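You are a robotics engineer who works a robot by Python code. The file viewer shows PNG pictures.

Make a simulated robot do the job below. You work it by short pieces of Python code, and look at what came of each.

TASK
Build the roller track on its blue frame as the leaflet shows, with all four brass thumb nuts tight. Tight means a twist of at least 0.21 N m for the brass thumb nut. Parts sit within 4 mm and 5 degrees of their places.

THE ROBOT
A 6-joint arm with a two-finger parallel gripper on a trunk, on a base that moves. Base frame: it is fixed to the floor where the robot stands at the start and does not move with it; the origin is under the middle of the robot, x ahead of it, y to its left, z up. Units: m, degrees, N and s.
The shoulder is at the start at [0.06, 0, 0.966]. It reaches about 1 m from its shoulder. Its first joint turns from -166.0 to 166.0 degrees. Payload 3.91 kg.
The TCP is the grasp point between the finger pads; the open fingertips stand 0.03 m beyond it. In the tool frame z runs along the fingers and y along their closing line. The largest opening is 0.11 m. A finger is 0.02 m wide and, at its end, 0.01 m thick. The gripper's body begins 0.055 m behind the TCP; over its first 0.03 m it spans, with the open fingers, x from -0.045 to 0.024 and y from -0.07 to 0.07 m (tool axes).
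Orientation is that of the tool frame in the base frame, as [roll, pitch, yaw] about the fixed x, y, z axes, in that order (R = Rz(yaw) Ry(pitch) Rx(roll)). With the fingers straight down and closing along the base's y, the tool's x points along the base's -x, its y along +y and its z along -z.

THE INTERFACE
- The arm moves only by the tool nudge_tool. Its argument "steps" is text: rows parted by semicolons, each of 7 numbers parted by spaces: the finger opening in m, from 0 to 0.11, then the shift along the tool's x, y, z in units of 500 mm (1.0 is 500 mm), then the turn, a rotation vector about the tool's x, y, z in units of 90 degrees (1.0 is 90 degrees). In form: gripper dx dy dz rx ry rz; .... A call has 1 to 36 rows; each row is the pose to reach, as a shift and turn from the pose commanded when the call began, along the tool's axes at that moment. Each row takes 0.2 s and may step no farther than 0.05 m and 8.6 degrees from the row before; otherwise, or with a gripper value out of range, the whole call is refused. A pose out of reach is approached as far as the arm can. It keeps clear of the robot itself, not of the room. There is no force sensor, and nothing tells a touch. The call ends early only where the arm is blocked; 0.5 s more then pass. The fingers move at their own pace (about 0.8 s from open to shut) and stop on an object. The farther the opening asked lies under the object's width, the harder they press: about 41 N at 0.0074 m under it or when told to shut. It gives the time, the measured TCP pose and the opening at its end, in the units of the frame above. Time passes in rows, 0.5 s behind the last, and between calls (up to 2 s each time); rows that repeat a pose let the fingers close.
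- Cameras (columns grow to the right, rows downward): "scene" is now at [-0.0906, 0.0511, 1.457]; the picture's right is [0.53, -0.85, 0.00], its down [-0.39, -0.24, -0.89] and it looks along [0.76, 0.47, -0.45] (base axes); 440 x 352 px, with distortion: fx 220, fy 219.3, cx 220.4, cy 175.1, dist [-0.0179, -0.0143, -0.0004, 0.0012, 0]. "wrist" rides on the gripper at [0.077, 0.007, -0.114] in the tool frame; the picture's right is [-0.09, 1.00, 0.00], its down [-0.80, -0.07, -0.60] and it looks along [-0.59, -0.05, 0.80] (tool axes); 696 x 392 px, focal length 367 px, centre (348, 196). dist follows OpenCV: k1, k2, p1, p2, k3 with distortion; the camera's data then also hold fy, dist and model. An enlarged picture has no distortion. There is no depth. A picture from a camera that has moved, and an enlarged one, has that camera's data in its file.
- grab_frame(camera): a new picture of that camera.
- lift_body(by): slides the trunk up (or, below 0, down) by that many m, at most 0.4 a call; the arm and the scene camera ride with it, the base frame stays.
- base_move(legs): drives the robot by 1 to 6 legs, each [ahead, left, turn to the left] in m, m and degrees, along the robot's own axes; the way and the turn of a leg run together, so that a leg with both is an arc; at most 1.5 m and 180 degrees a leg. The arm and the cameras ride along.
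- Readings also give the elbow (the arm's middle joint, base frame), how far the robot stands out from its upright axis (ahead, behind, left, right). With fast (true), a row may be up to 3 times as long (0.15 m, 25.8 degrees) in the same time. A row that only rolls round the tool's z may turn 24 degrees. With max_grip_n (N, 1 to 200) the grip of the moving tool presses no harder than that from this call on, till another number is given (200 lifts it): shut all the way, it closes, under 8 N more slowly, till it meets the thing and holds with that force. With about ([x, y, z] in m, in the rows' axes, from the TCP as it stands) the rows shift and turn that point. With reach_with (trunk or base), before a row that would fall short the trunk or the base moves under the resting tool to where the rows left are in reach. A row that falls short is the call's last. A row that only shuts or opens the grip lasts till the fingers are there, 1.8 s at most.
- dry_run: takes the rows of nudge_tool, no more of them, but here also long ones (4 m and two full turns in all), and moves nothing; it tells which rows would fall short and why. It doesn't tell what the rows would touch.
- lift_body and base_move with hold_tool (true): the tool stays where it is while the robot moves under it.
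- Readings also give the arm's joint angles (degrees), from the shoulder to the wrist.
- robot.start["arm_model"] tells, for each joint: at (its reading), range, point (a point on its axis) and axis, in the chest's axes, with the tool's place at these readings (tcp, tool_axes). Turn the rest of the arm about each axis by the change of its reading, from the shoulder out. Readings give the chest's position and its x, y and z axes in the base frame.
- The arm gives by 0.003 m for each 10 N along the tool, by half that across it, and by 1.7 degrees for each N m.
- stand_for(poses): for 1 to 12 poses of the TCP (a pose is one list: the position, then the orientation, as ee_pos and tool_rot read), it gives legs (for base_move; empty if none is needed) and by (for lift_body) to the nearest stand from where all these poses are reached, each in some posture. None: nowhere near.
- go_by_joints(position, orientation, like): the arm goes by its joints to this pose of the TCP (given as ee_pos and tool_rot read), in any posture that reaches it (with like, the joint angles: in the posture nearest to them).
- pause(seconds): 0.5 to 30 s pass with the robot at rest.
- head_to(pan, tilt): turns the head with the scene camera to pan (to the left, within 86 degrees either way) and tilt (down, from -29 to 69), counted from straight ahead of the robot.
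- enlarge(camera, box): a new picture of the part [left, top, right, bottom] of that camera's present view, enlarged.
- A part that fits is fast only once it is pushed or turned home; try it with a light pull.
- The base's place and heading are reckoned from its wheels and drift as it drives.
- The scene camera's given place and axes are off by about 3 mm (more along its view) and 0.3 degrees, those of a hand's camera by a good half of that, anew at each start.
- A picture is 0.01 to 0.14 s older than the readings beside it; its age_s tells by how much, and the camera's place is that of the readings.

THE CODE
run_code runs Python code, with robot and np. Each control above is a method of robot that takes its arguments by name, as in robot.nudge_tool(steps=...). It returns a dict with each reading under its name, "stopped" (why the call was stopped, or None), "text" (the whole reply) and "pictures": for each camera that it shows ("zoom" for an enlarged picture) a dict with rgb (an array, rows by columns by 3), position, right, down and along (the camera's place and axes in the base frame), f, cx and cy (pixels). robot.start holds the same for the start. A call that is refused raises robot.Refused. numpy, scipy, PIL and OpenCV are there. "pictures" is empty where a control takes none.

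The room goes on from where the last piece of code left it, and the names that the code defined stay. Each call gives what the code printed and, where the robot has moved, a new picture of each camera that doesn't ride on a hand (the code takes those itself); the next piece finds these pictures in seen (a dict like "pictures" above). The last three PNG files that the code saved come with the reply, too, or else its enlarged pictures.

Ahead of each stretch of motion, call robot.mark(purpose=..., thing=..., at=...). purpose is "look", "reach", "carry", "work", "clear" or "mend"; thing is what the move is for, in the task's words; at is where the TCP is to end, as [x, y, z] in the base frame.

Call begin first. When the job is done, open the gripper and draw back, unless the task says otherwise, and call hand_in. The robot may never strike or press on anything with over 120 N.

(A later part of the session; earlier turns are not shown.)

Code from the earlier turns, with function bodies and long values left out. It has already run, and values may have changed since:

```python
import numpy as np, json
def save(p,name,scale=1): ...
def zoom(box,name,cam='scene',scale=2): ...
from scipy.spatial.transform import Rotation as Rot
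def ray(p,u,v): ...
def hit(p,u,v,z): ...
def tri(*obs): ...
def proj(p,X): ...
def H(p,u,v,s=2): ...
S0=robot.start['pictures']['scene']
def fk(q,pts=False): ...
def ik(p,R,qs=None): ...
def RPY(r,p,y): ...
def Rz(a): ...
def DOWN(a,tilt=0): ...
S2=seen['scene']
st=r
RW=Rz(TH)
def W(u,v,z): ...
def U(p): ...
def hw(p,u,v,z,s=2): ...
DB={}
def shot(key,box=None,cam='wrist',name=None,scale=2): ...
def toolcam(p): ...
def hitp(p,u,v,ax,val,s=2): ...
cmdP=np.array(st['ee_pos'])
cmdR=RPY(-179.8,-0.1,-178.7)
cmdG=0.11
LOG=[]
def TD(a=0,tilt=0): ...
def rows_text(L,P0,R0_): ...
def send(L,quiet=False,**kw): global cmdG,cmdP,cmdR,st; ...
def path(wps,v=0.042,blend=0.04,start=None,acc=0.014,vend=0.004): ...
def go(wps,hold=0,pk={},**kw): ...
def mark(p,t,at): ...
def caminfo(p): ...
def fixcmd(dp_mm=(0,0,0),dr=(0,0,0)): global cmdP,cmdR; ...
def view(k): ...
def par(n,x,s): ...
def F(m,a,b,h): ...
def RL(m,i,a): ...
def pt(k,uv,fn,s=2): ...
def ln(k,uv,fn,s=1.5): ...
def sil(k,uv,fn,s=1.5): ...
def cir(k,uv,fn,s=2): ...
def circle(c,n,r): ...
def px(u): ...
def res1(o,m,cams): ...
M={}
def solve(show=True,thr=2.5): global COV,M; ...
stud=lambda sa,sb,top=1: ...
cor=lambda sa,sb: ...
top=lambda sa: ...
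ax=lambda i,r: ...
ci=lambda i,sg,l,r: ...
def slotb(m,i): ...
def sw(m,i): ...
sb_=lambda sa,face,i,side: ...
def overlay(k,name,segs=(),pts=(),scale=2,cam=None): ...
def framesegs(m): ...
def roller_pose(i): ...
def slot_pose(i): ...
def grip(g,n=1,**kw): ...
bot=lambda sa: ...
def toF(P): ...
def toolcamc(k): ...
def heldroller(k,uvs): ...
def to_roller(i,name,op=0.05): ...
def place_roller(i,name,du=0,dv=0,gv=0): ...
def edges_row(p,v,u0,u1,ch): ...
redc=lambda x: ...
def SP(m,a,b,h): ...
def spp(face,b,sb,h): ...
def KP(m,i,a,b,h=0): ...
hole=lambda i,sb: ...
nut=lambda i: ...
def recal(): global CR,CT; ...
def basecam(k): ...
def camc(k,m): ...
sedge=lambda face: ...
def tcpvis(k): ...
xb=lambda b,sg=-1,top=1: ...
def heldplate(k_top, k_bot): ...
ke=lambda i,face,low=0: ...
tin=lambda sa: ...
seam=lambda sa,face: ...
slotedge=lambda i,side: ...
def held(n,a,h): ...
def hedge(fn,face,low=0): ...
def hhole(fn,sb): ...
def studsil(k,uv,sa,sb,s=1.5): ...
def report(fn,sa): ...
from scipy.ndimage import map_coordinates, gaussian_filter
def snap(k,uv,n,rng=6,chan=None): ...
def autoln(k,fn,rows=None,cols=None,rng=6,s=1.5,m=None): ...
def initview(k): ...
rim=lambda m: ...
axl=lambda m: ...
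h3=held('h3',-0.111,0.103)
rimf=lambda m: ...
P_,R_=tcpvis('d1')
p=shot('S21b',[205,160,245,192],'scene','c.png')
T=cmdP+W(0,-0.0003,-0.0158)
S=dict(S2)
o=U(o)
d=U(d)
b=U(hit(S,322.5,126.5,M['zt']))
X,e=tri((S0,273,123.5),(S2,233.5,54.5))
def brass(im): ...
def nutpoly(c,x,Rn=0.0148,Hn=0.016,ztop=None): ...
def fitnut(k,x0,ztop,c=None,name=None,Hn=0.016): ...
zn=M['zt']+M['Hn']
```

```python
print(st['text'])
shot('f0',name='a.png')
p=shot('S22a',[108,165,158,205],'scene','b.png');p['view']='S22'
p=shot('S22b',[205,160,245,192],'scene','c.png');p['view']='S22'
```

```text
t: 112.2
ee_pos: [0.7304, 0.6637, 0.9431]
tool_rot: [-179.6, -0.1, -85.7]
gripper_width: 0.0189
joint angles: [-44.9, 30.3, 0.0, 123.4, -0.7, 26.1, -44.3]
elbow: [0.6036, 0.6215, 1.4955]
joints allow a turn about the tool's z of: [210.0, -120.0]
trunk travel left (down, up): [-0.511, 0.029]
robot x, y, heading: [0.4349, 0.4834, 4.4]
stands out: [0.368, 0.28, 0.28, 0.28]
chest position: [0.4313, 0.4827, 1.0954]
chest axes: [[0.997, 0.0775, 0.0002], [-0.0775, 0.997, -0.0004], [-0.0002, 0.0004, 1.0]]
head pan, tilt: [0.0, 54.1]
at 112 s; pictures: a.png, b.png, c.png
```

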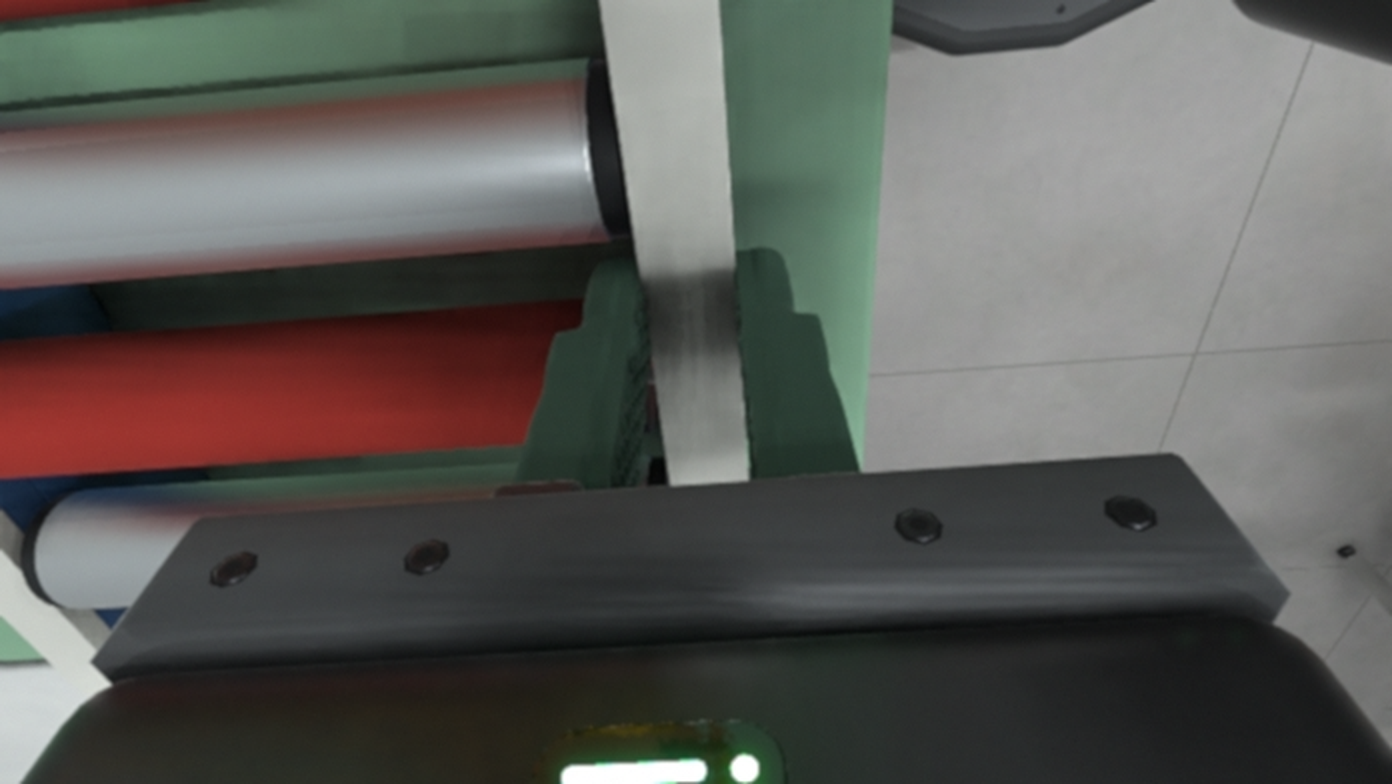

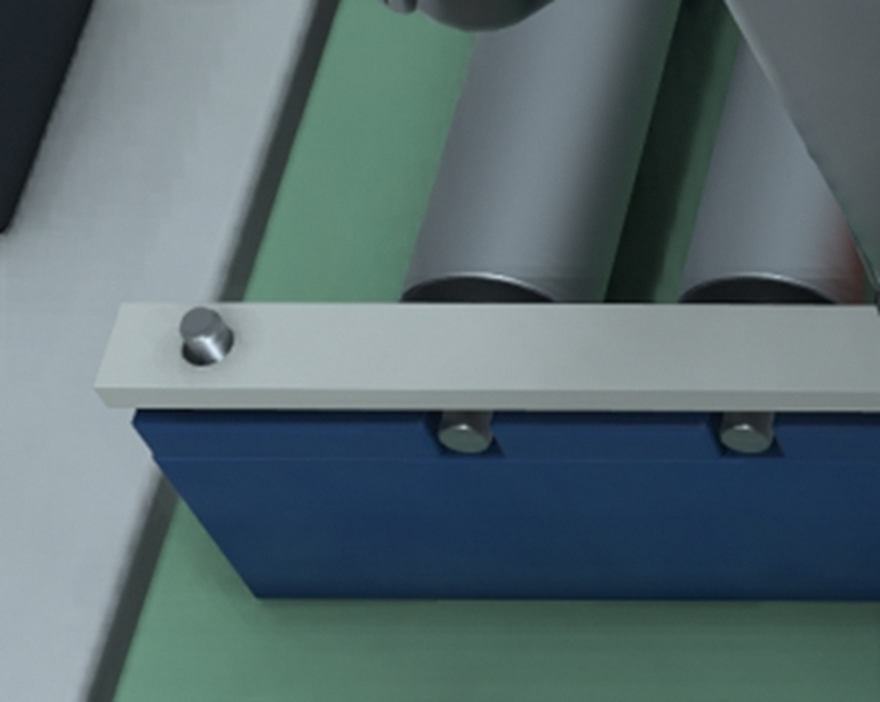

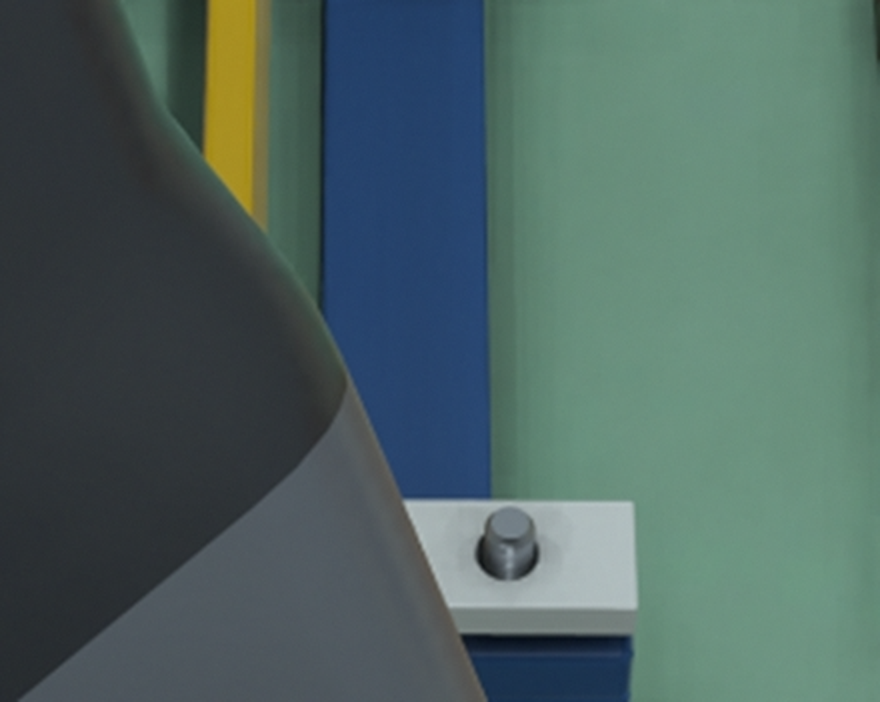

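```python
print(robot.dry_run(steps='0.008 0 0 0.002 0 0 0; 0.008 0 0 0.02 0 0 0; 0.008 0 0 0.06 0 0 0')['text'])
c=camc('S20b',M)
for a in (-0.1105,-0.11,-0.1095):
    o,d=ray(c,*px((507,553)));uu=F(M,a,-M['Bh'],0)[0];X=o+d*(uu-o[0])/d[0];print('right hole',toF(X),'underside over rail',toF(X)[2]-M['Tk']-M['H'])
print('roller4 back rim',toF([M['lu'],M['lv'],0]),'front cap at',toF([M['lu'],M['lv'],0])[0]-M['Lb']-M['Lc'])
shot('f1',[230,60,450,184],name='a.png');shot('f2',[250,130,450,245],name='b.png')
```

```text
every row is in reach
right hole [-0.1105 -0.1841  0.0847] underside over rail 0.008782807415685129
right hole [-0.11   -0.1841  0.0839] underside over rail 0.008013040582428993
right hole [-0.1095 -0.1841  0.0831] underside over rail 0.007243273749173079
roller4 back rim [ 0.0918 -0.0288 -0.8352] front cap at -0.0981361406624935
at 112 s; pictures: scene, a.png, b.png
```

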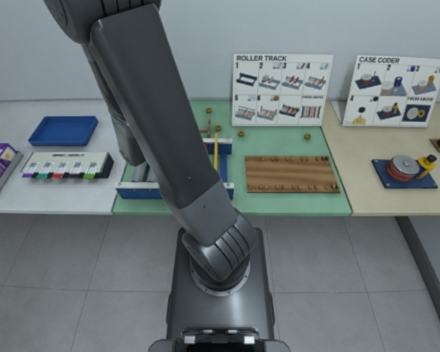

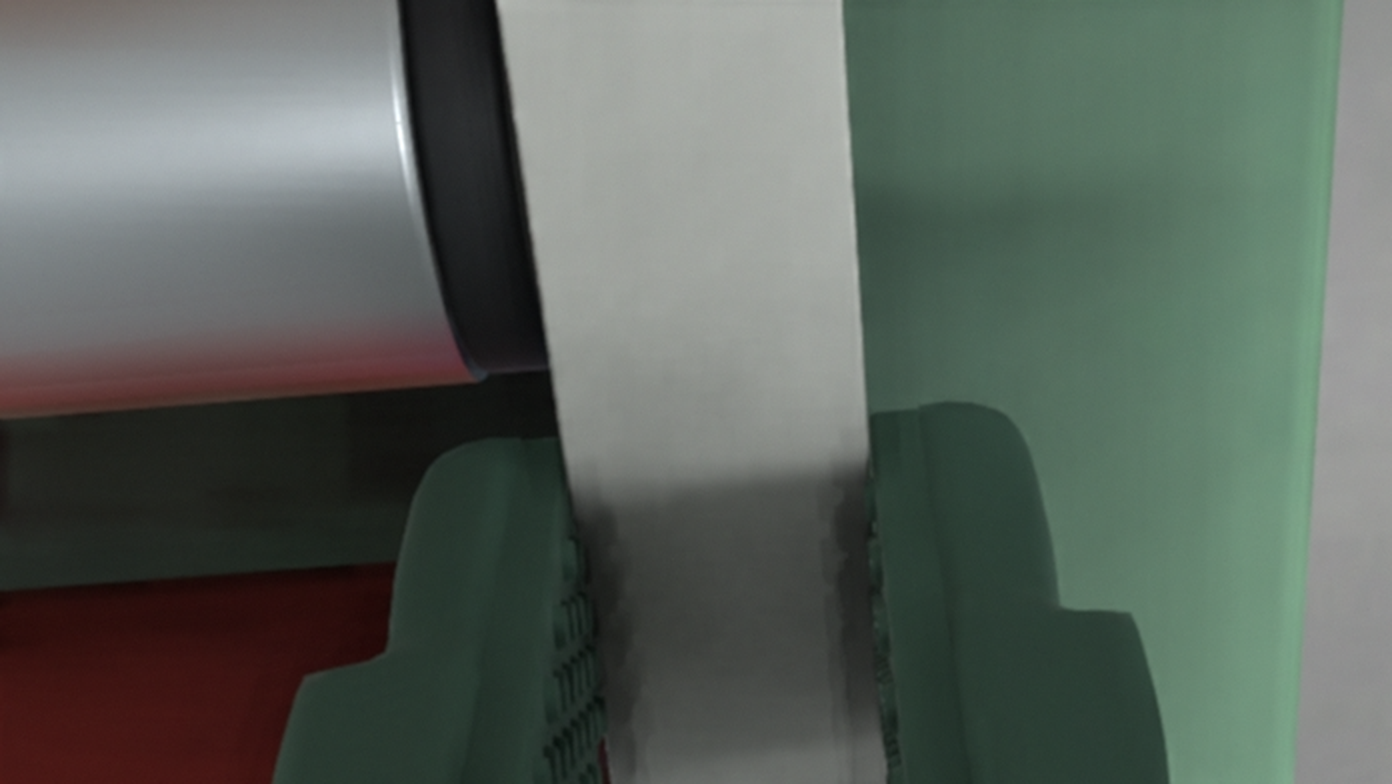

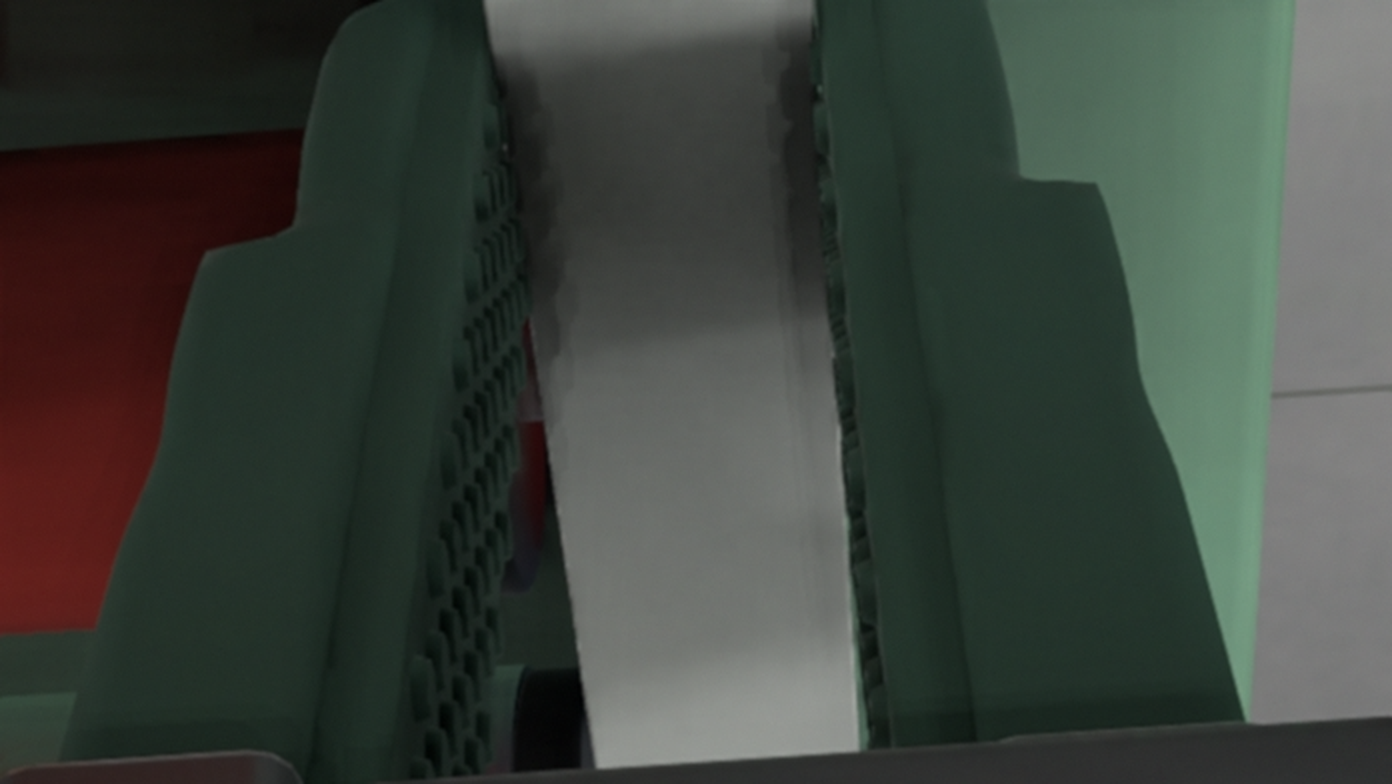

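```python
def scam(k,ref='S20a'):
    c=dict(camc(ref,M));c.update({x:DB[k][x] for x in ('f','cx','cy')});return c
c=scam('S22a');z=M['zt']+0.0839
print('stud top',toF(hit(c,*px((200,321)),M['zt']+M['H']+M['Hs'])),'hole',toF(hit(c,*px((207,342)),z)),'end corner',toF(hit(c,*px((94,388)),z)))
c=scam('S22b');print('stud top',toF(hit(c,*px((510,524)),M['zt']+M['H']+M['Hs'])),'hole',toF(hit(c,*px((507,553)),z)),'end corner',toF(hit(c,*px((638,608)),z)))
```

```text
stud top [-0.1093  0.1846  0.0915] hole [-0.1092  0.1861  0.0839] end corner [-0.1199  0.2051  0.0839]
stud top [-0.1096 -0.1843  0.0915] hole [-0.11   -0.1841  0.0839] end corner [-0.12   -0.2041  0.0839]
at 112 s; pictures: none, as the robot has not moved
```

```python
mark('mend','second strip',cmdP+W(0,-0.0008,0))
send([(cmdP+W(0,dv,dz),cmdR,cmdG) for dv,dz in [(0,0.005),(-0.0003,0.0085),(-0.0008,0.009),(-0.0008,0.008),(-0.0008,0.006),(-0.0008,0.004),(-0.0008,0.002)]])
p=shot('S23a',[108,165,158,205],'scene','b.png');p['view']='S23'
p=shot('S23b',[205,160,245,192],'scene','c.png');p['view']='S23'
```

```text
t 113.8 uvz [0.7803 0.6033 0.9446] err mm [-1.7 -1.2  5.1] deg [-0.4  -0.15  0.22] w 0.0189 q [-44.7, 30.2, 0.0, 123.5, -0.6, 26.2, -44.6] cz 1.0953
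at 114 s; pictures: scene, b.png, c.png
```

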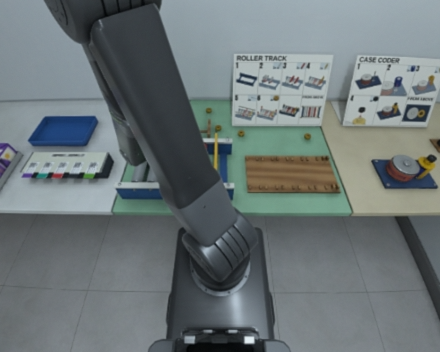

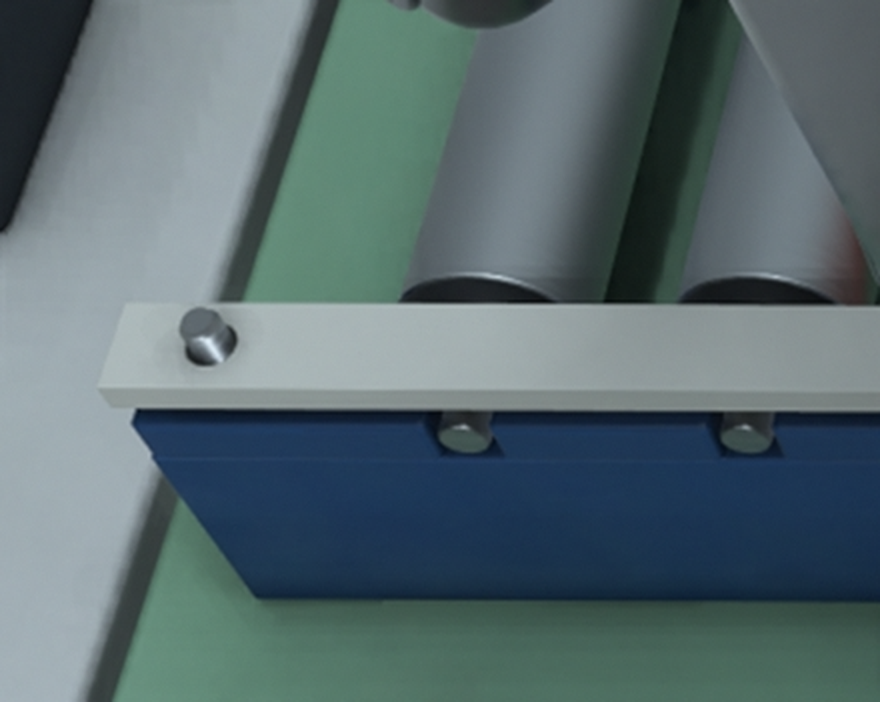

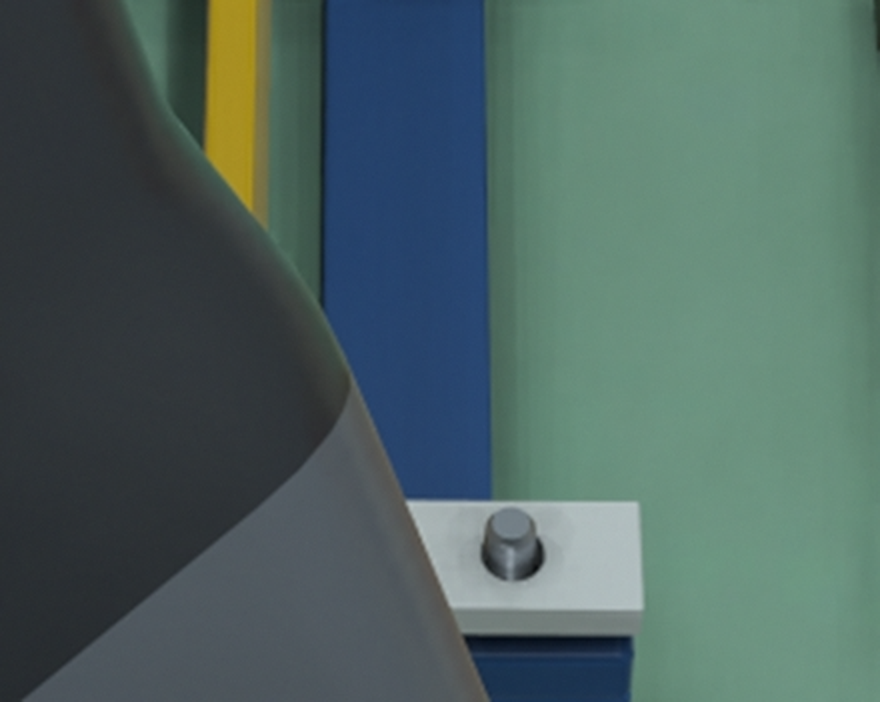

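```python
shot('g1',[230,0,450,124],name='a.png');shot('g2',[0,110,200,330],name='b.png')
p=shot('S23c',[222,178,236,189],'scene','c.png');p['view']='S23'
```

```text
at 114 s; pictures: a.png, b.png, c.png
```

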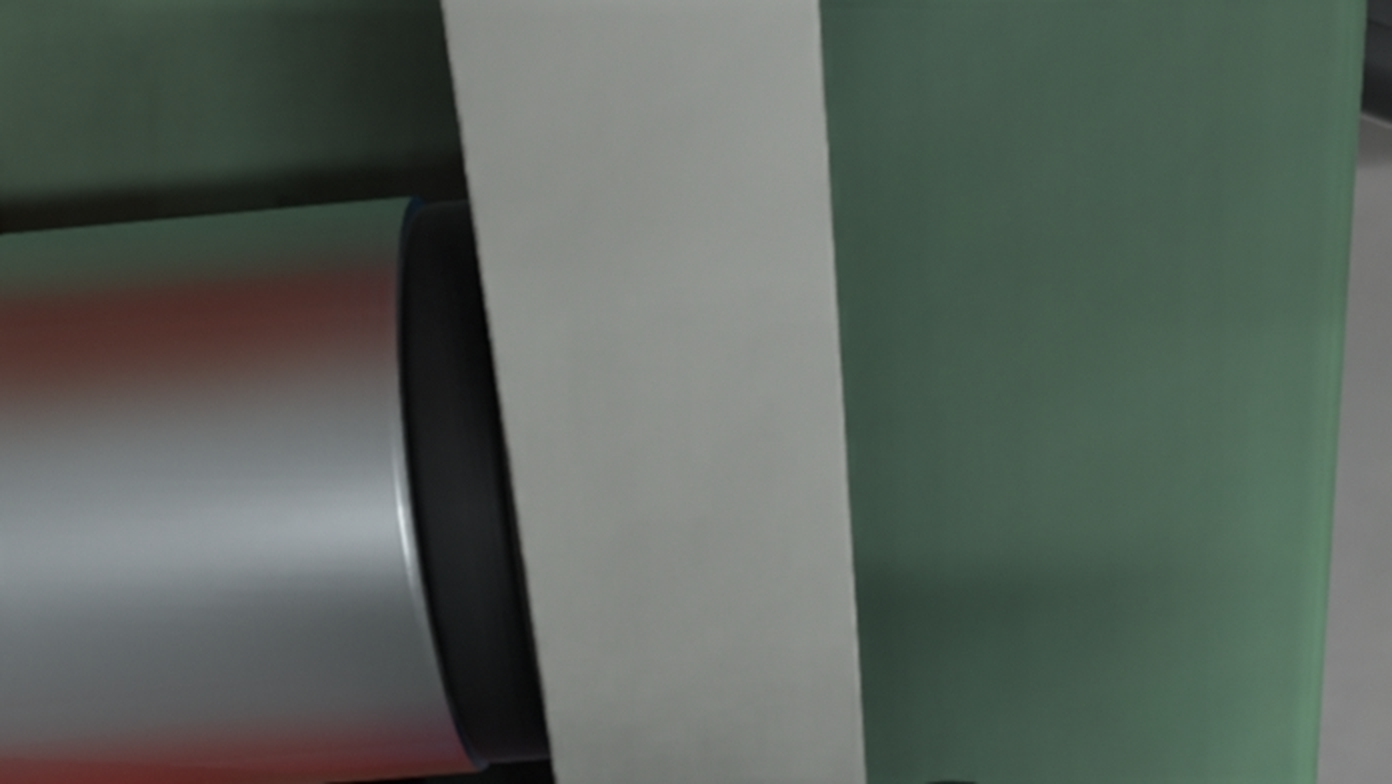

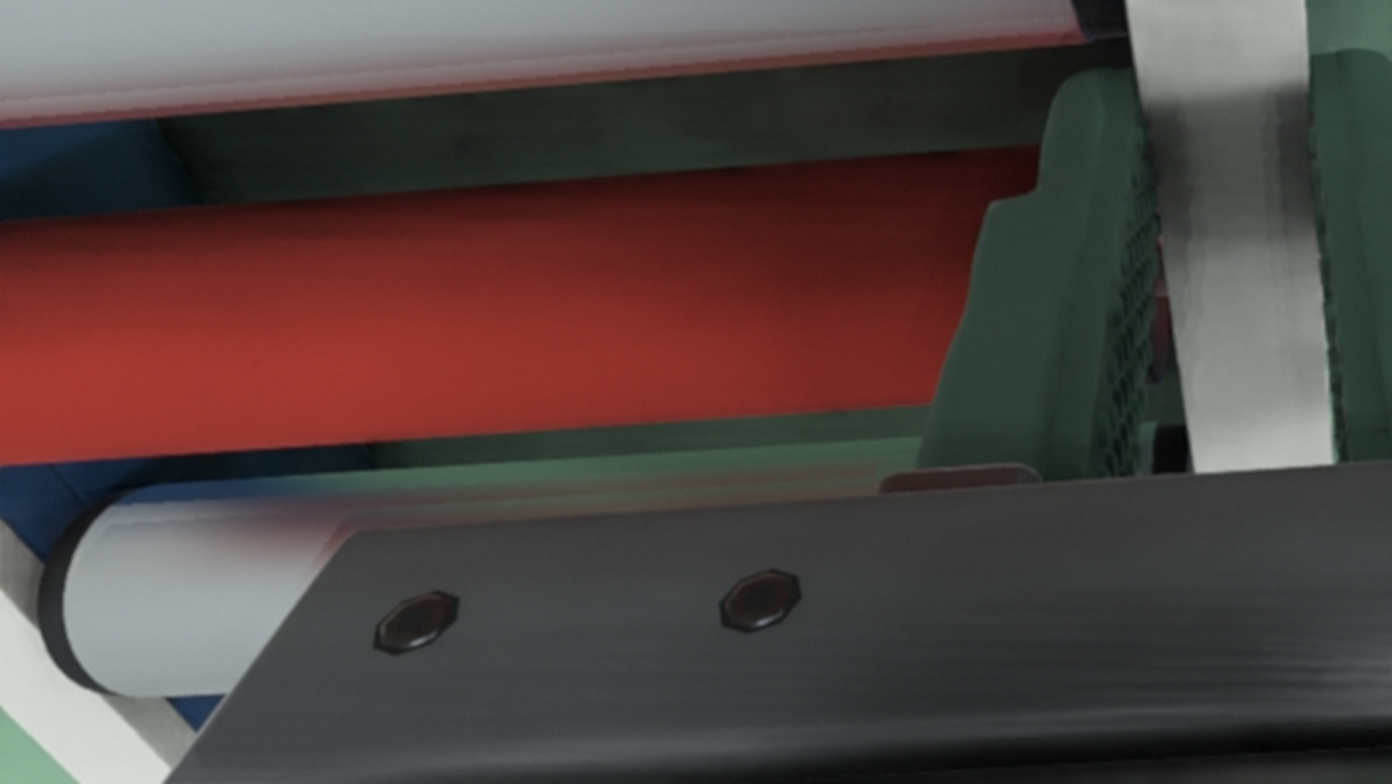

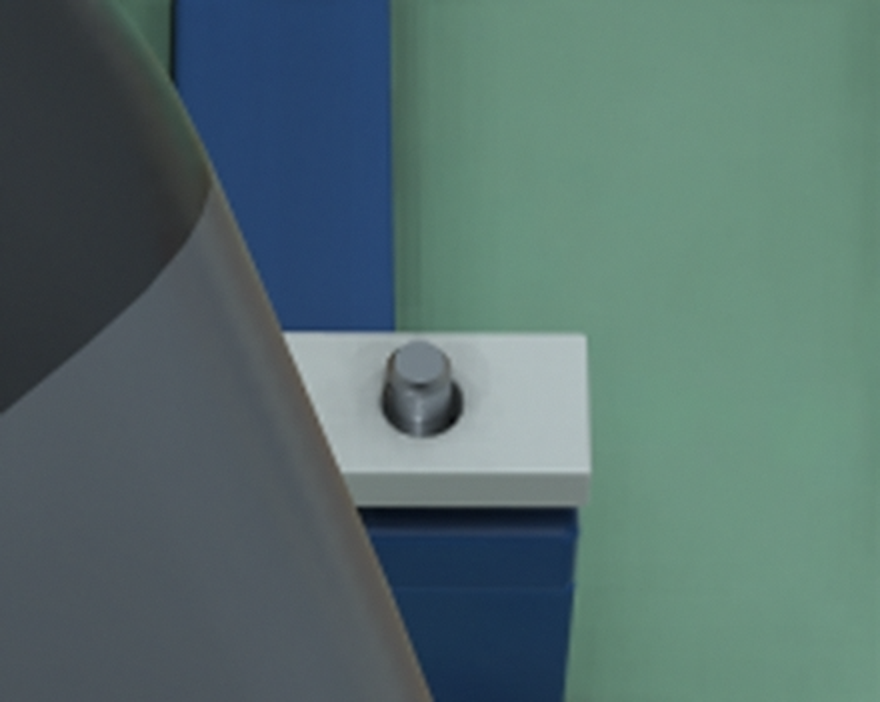

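```python
h4=held('h4',-0.111,0.084)
pt('S23a',(211,342),hhole(h4,1),2.5);pt('S23b',(513,554),hhole(h4,-1),2.5)
for k,uv,a in [('S23a',(300,303),(1,)),('S23a',(640,305),(1,)),('S23a',(300,408),(-1,1)),('S23a',(640,410),(-1,1)),('S23b',(580,502),(1,)),('S23b',(560,635),(-1,1))]: ln(k,snap(k,uv,(0,1),3),hedge(h4,*a),1.5)
for k,uv,a in [('g1',(445,10),(1,)),('g1',(555,770),(1,)),('g1',(819,10),(-1,)),('g1',(865,770),(-1,)),('g2',(1192,460),(1,)),('g2',(1335,450),(-1,))]: ln(k,snap(k,uv,(1,0),3),hedge(h4,*a),1.5)
pt('S23a',(200,321),stud(-1,1),1.5);pt('S23b',(510,525),stud(-1,-1),1.5);pt('S23c',(419,362),stud(-1,-1),2);pt('S23a',(257,598),cor(-1,1),2);ln('S23a',(600,461),seam(-1,-1),1.5);ln('S23c',(480,588),seam(-1,-1),2)
for uv in [(399,330),(414,550)]: cir('g1',snap('g1',uv,(1,0),3),rimf,2)
for uv in [(380,199),(440,773)]: sil('g1',snap('g1',uv,(0,1),3),lambda m:(rimf(m)[0],rimf(m)[0]+[.1,-0.0005,0],m['R']),2)
ln('g2',(160,128),bot(1),2.5);ln('g2',(195,192),bot(1),2.5);ln('g2',(370,455),bot(1),3);ln('g2',(68,485),seam(1,-1),2)
par('eu',0.72,.02);par('ey',0,.02);par('ez',-0.002,.003)
bed=lambda m:(np.array([m['eu'],0.5,m['zt']+m['ez']]),np.array([m['eu']-0.2*m['ey'],0.7,m['zt']+m['ez']]))
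for k,uvs in [('d1',[(1310,170),(1277,760)]),('g1',[(1359,180),(1316,760)])]:
    for uv in uvs: ln(k,snap(k,uv,(1,0),5),bed,2)
solve(show=['h3','h4','dl','A','Bs','Bh','Hs'])
report(h3,-1);report(h4,-1);print('underside over rail',M['h4h']-M['Tk']-M['H'])
P_,R_=tcpvis('g1');print(toF(P_),toF(U(cmdP)),Rot.from_matrix(R_@(RW.T@TD(90+np.degrees(M['fy']))).T).as_rotvec(degrees=True),R_.T@(h4(M,0,0)-P_))
q=np.array(st['joint angles']);Pts=fk(q,True);ch=np.array(st['chest position']);CA=np.array(st['chest axes']).T
print([U(ch+CA@x).round(3) for x in Pts])
```

```text
cost 264.4600699026194 n 591
big ('W2', 'l', (1163, 15)) [5.5]
A=109.9±0.1, Bs=185.0±0.2, Hs=23.3±0.2, A_t0=-0.1±0.5, A_r0=0.9±1.1, A_t1=-0.2±0.5, A_r1=-0.9±0.8, A_t2=-0.6±0.5, A_r2=-0.3±0.8, Bh=185.1±0.2, h3a=-110.6±0.3, h3b=-1.2±0.3, h3h=103.1±0.5, h3y=-1.0±1.7, h3p=0.4±2.9, dl=-0.4±0.3, dlv=0.3±0.6, h4a=-110.5±0.3, h4b=-0.3±0.4, h4h=84.5±0.5, h4y=0.8±1.9, h4p=3.3±3.2
hole minus stud top (a,b,h of underside) mm [-0.84 -1.31  3.86]
hole minus stud top (a,b,h of underside) mm [-0.49 -1.13  4.01]
hole minus stud top (a,b,h of underside) mm [ -0.4   -0.41 -15.28]
hole minus stud top (a,b,h of underside) mm [ -0.71  -0.23 -14.04]
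underside over rail 0.008618211839992979
[-0.1108 -0.0011  0.1078] [-0.1094 -0.0006  0.1044] [-0.1023 -0.342   0.0305] [-0.0009 -0.0002  0.0233]
[array([0.527, 0.446, 0.916]), array([0.527, 0.446, 1.096]), array([0.573, 0.491, 1.207]), array([0.65 , 0.567, 1.493]), array([0.654, 0.571, 1.367]), array([0.778, 0.602, 1.148]), array([0.778, 0.602, 1.078]), array([0.779, 0.602, 0.943])]
at 114 s; pictures: none, as the robot has not moved
```

```python
mark('mend','second strip',cmdP+W(0.001,0.0002,0))
send([(cmdP+W(du,dv,dz),cmdR,cmdG) for du,dv,dz in [(0,0,0.005),(0.0004,0.0001,0.0055),(0.0008,0.0002,0.005),(0.001,0.0002,0.004),(0.001,0.0002,0.0025),(0.001,0.0002,0.001)]])
p=shot('S24a',[108,165,158,205],'scene','b.png');p['view']='S24'
p=shot('S24b',[205,160,245,192],'scene','c.png');p['view']='S24'
shot('h1',[230,0,450,124],name='a.png')
```

```text
t 115.3 uvz [0.7811 0.6036 0.94  ] err mm [-1.9 -1.1 -0.5] deg [-0.4   0.15  0.22] w 0.0189 q [-44.7, 30.8, 0.0, 123.5, -0.4, 25.6, -44.8] cz 1.096
at 115 s; pictures: scene, b.png, c.png, a.png
```

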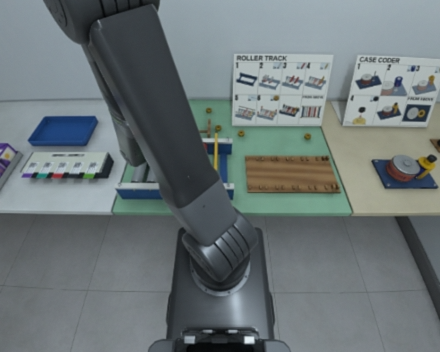

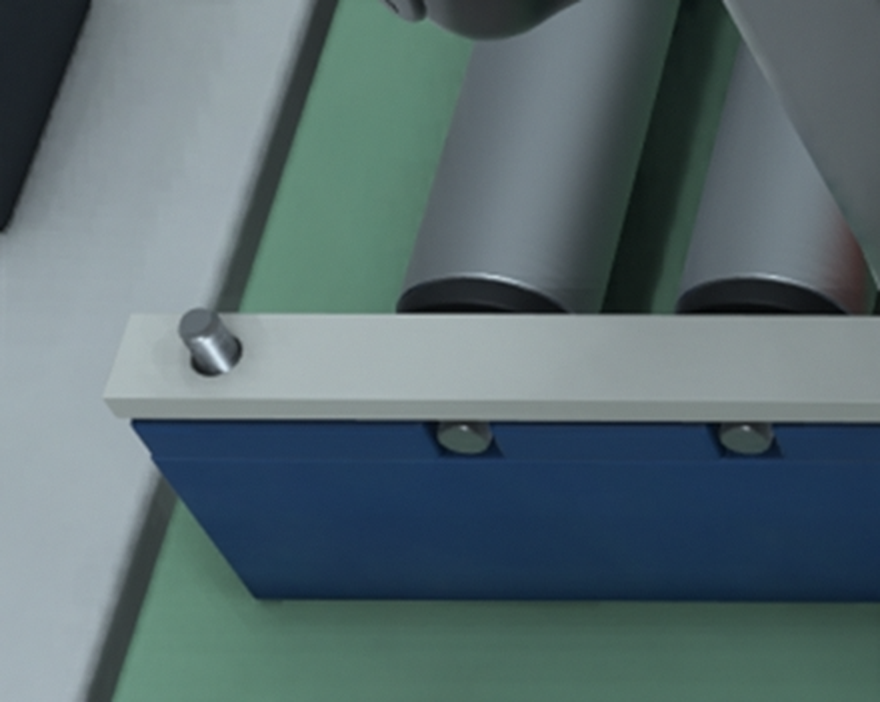

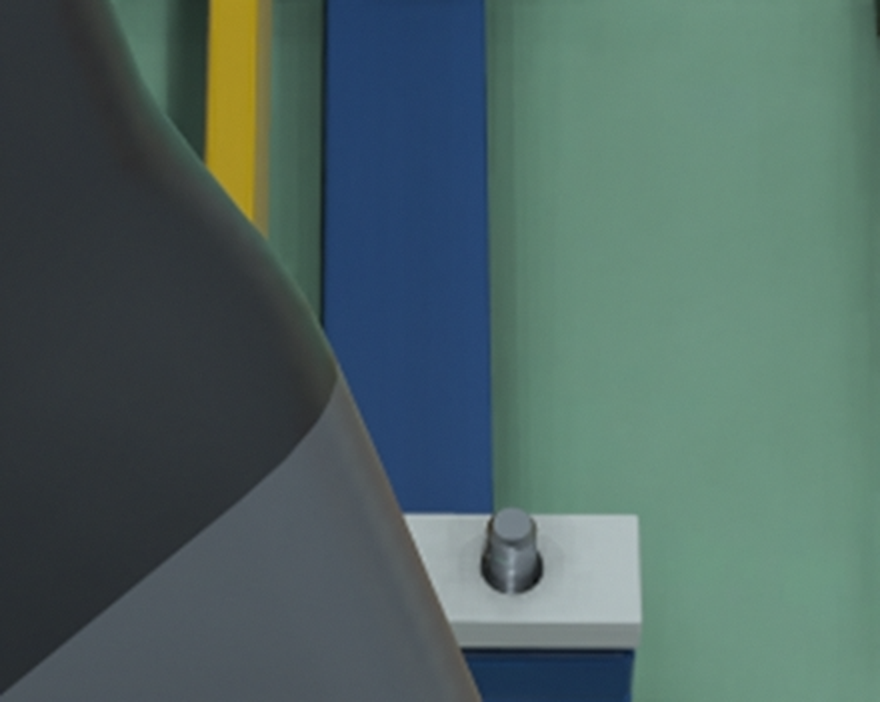

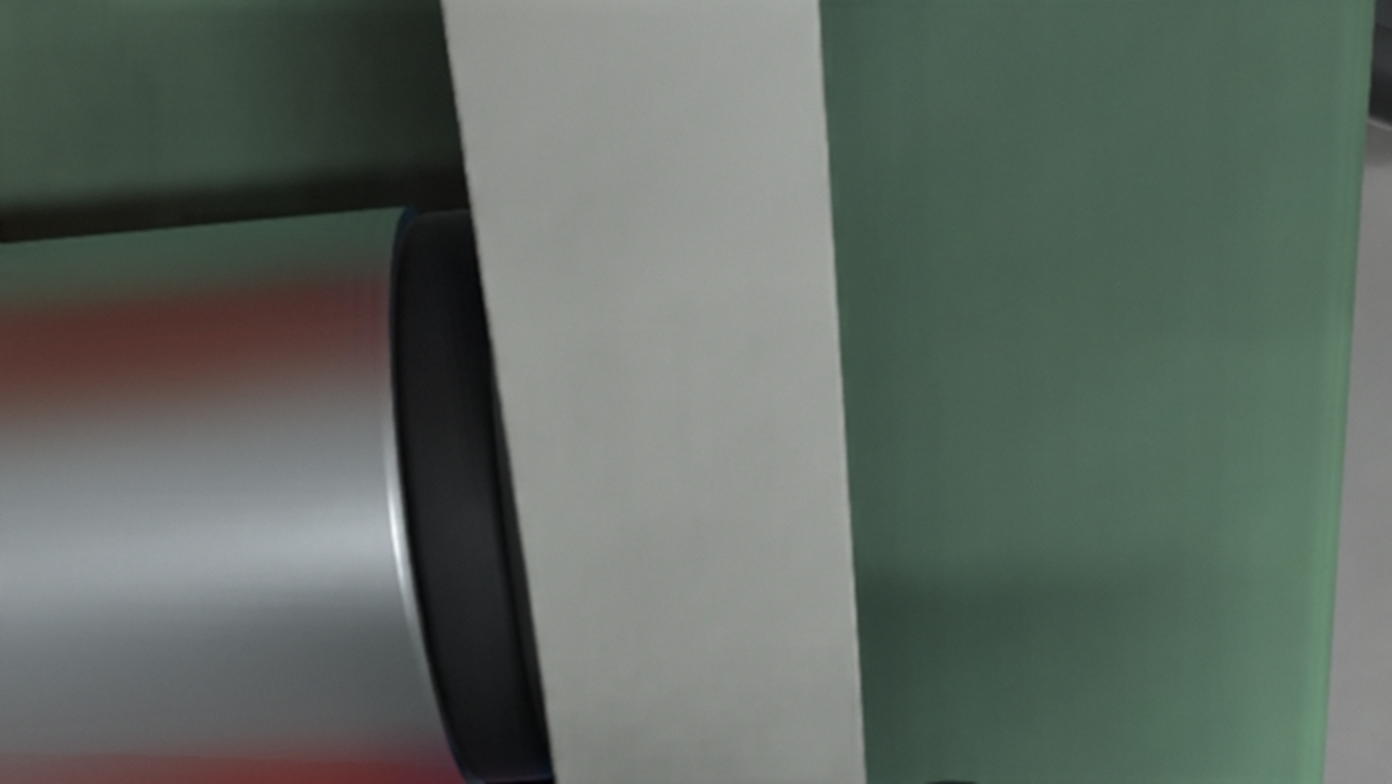

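```python
T=cmdP+[0,0,-0.004]
mark('carry','second strip',T)
go([(T,None,None,0.003)])
mark('clear','second strip',np.r_[cmdP[:2],1.03]);grip(0.030,quiet=True)
# the commanded tilt that makes the measured tool upright
errs=np.array([U(Rot.from_matrix(RPY(*r['tool_rot'])@R.T).as_rotvec(degrees=True)) for P,R,r in LOG[3:]]);print(np.median(errs,0))
TILT=Rot.from_rotvec(W(0.28,-0.1,0),degrees=True).as_matrix()
def TN(a): return TILT@TD(a)
G=W(1.1092+0.0005,0.353,0.869)
mark('reach','brass thumb nut',G)
go([(np.r_[cmdP[:2],1.03],None,0.034,0.025),(np.r_[G[:2],1.03],TN(109.0),0.044),(G+[0,0,0.03],None,0.044,0.025),(G,None,0.044,0.012)],pk=dict(blend=0.035))
shot('i1',[230,70,450,194],name='a.png');shot('i0',name='b.png')
p=shot('S25a',[110,110,240,214],'scene','c.png');p['view']='S25'
```

```text
t 116.0 uvz [0.7811 0.604  0.9367] err mm [-1.9 -0.7  0.2] deg [-0.4   0.15  0.22] w 0.0189 q [-44.7, 31.5, 0.0, 123.6, -0.4, 24.8, -44.8] cz 1.0959  
[-0.2012  0.1487  0.2215]
t 123.1 uvz [1.1101 0.3516 0.8691] err mm [ 0.4 -1.4  0.1] deg [-0.19  0.13  0.4 ] w 0.0438 q [2.9, 60.2, 0.0, 71.6, 0.2, 48.1, -112.5] cz 1.095
at 123 s; pictures: scene, a.png, b.png, c.png
```

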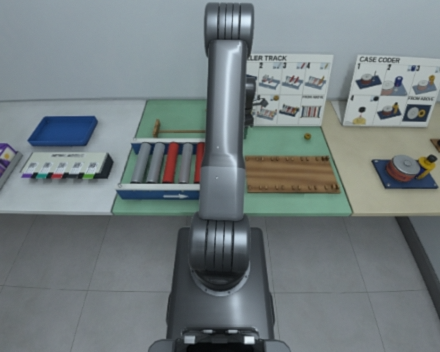

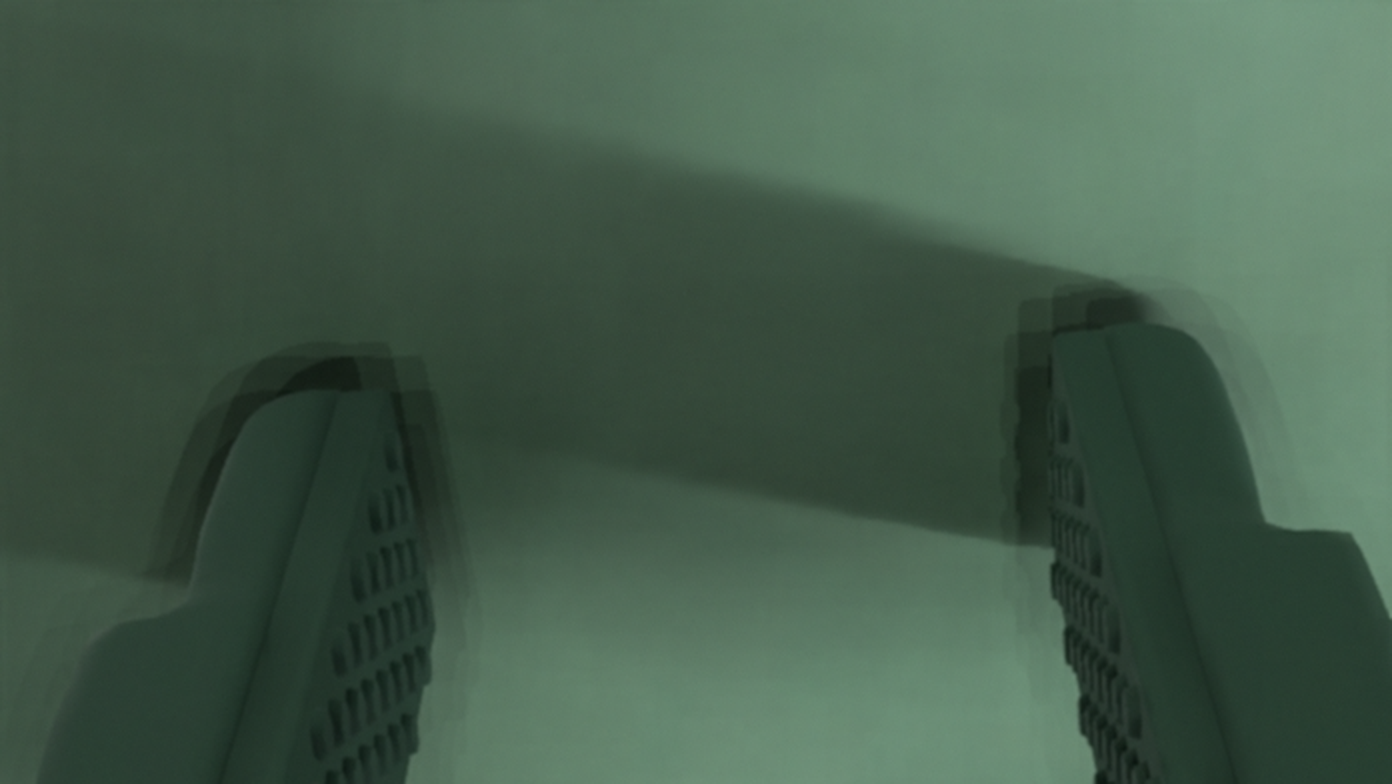

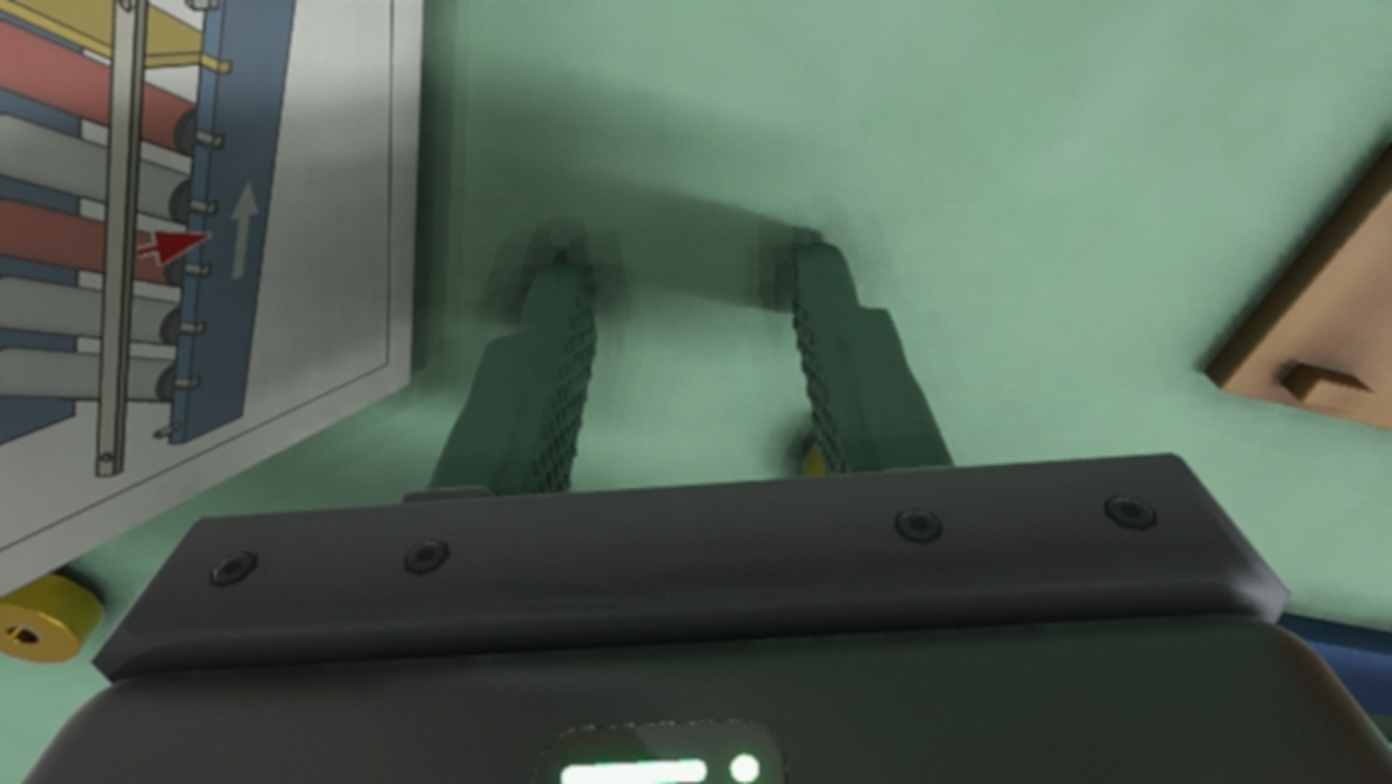

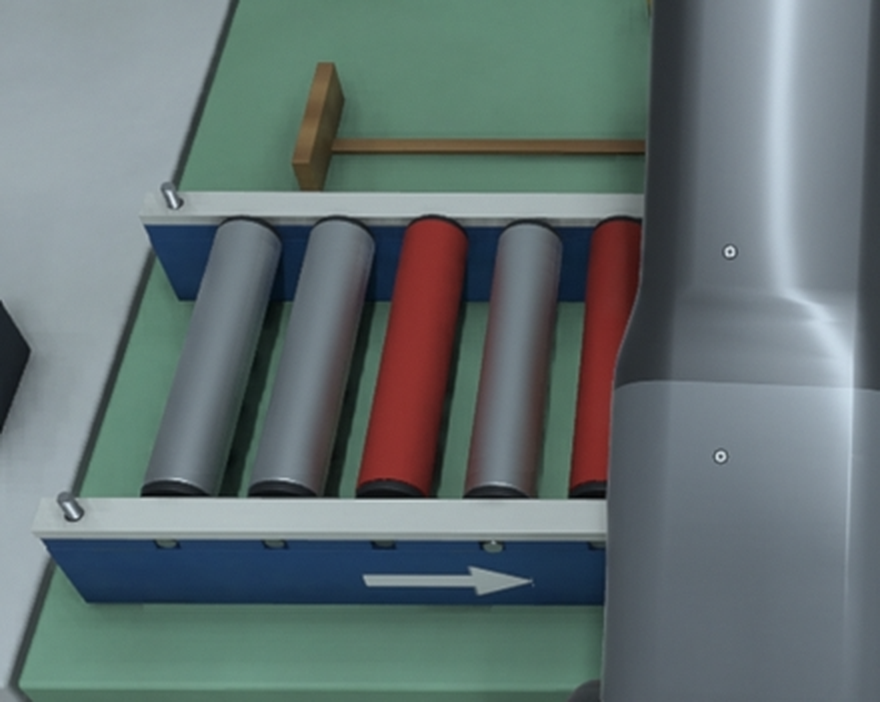

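```python
shot('i2',[350,185,470,252],name='a.png')
p=shot('S25b',[205,100,278,158],'scene','b.png');p['view']='S25'
c=camc('i0',M)
for z in (0.835,0.843,0.851): print(hit(c,*px((812,460)),z),hit(c,*px((22,633)),z))
print(len(LOG),st['text'])
```

```text
[1.0652 0.3949 0.835 ] [1.2927 0.5317 0.835 ]
[1.0687 0.3884 0.843 ] [1.2839 0.5178 0.843 ]
[1.0722 0.3819 0.851 ] [1.2751 0.5039 0.851 ]
48 t: 123.1
ee_pos: [1.0791, 0.4376, 0.8691]
tool_rot: [180.0, 0.1, -66.1]
gripper_width: 0.0438
joint angles: [2.9, 60.2, 0.0, 71.6, 0.2, 48.1, -112.5]
elbow: [0.842, 0.4969, 1.3517]
joints allow a turn about the tool's z of: [280.0, -60.0]
trunk travel left (down, up): [-0.511, 0.029]
robot x, y, heading: [0.4349, 0.4833, 4.4]
stands out: [0.701, 0.28, 0.28, 0.28]
chest position: [0.4333, 0.4827, 1.095]
chest axes: [[0.997, 0.0775, -0.0017], [-0.0775, 0.997, 0.0002], [0.0017, 0.0, 1.0]]
head pan, tilt: [0.0, 54.1]
at 123 s; pictures: a.png, b.png
```

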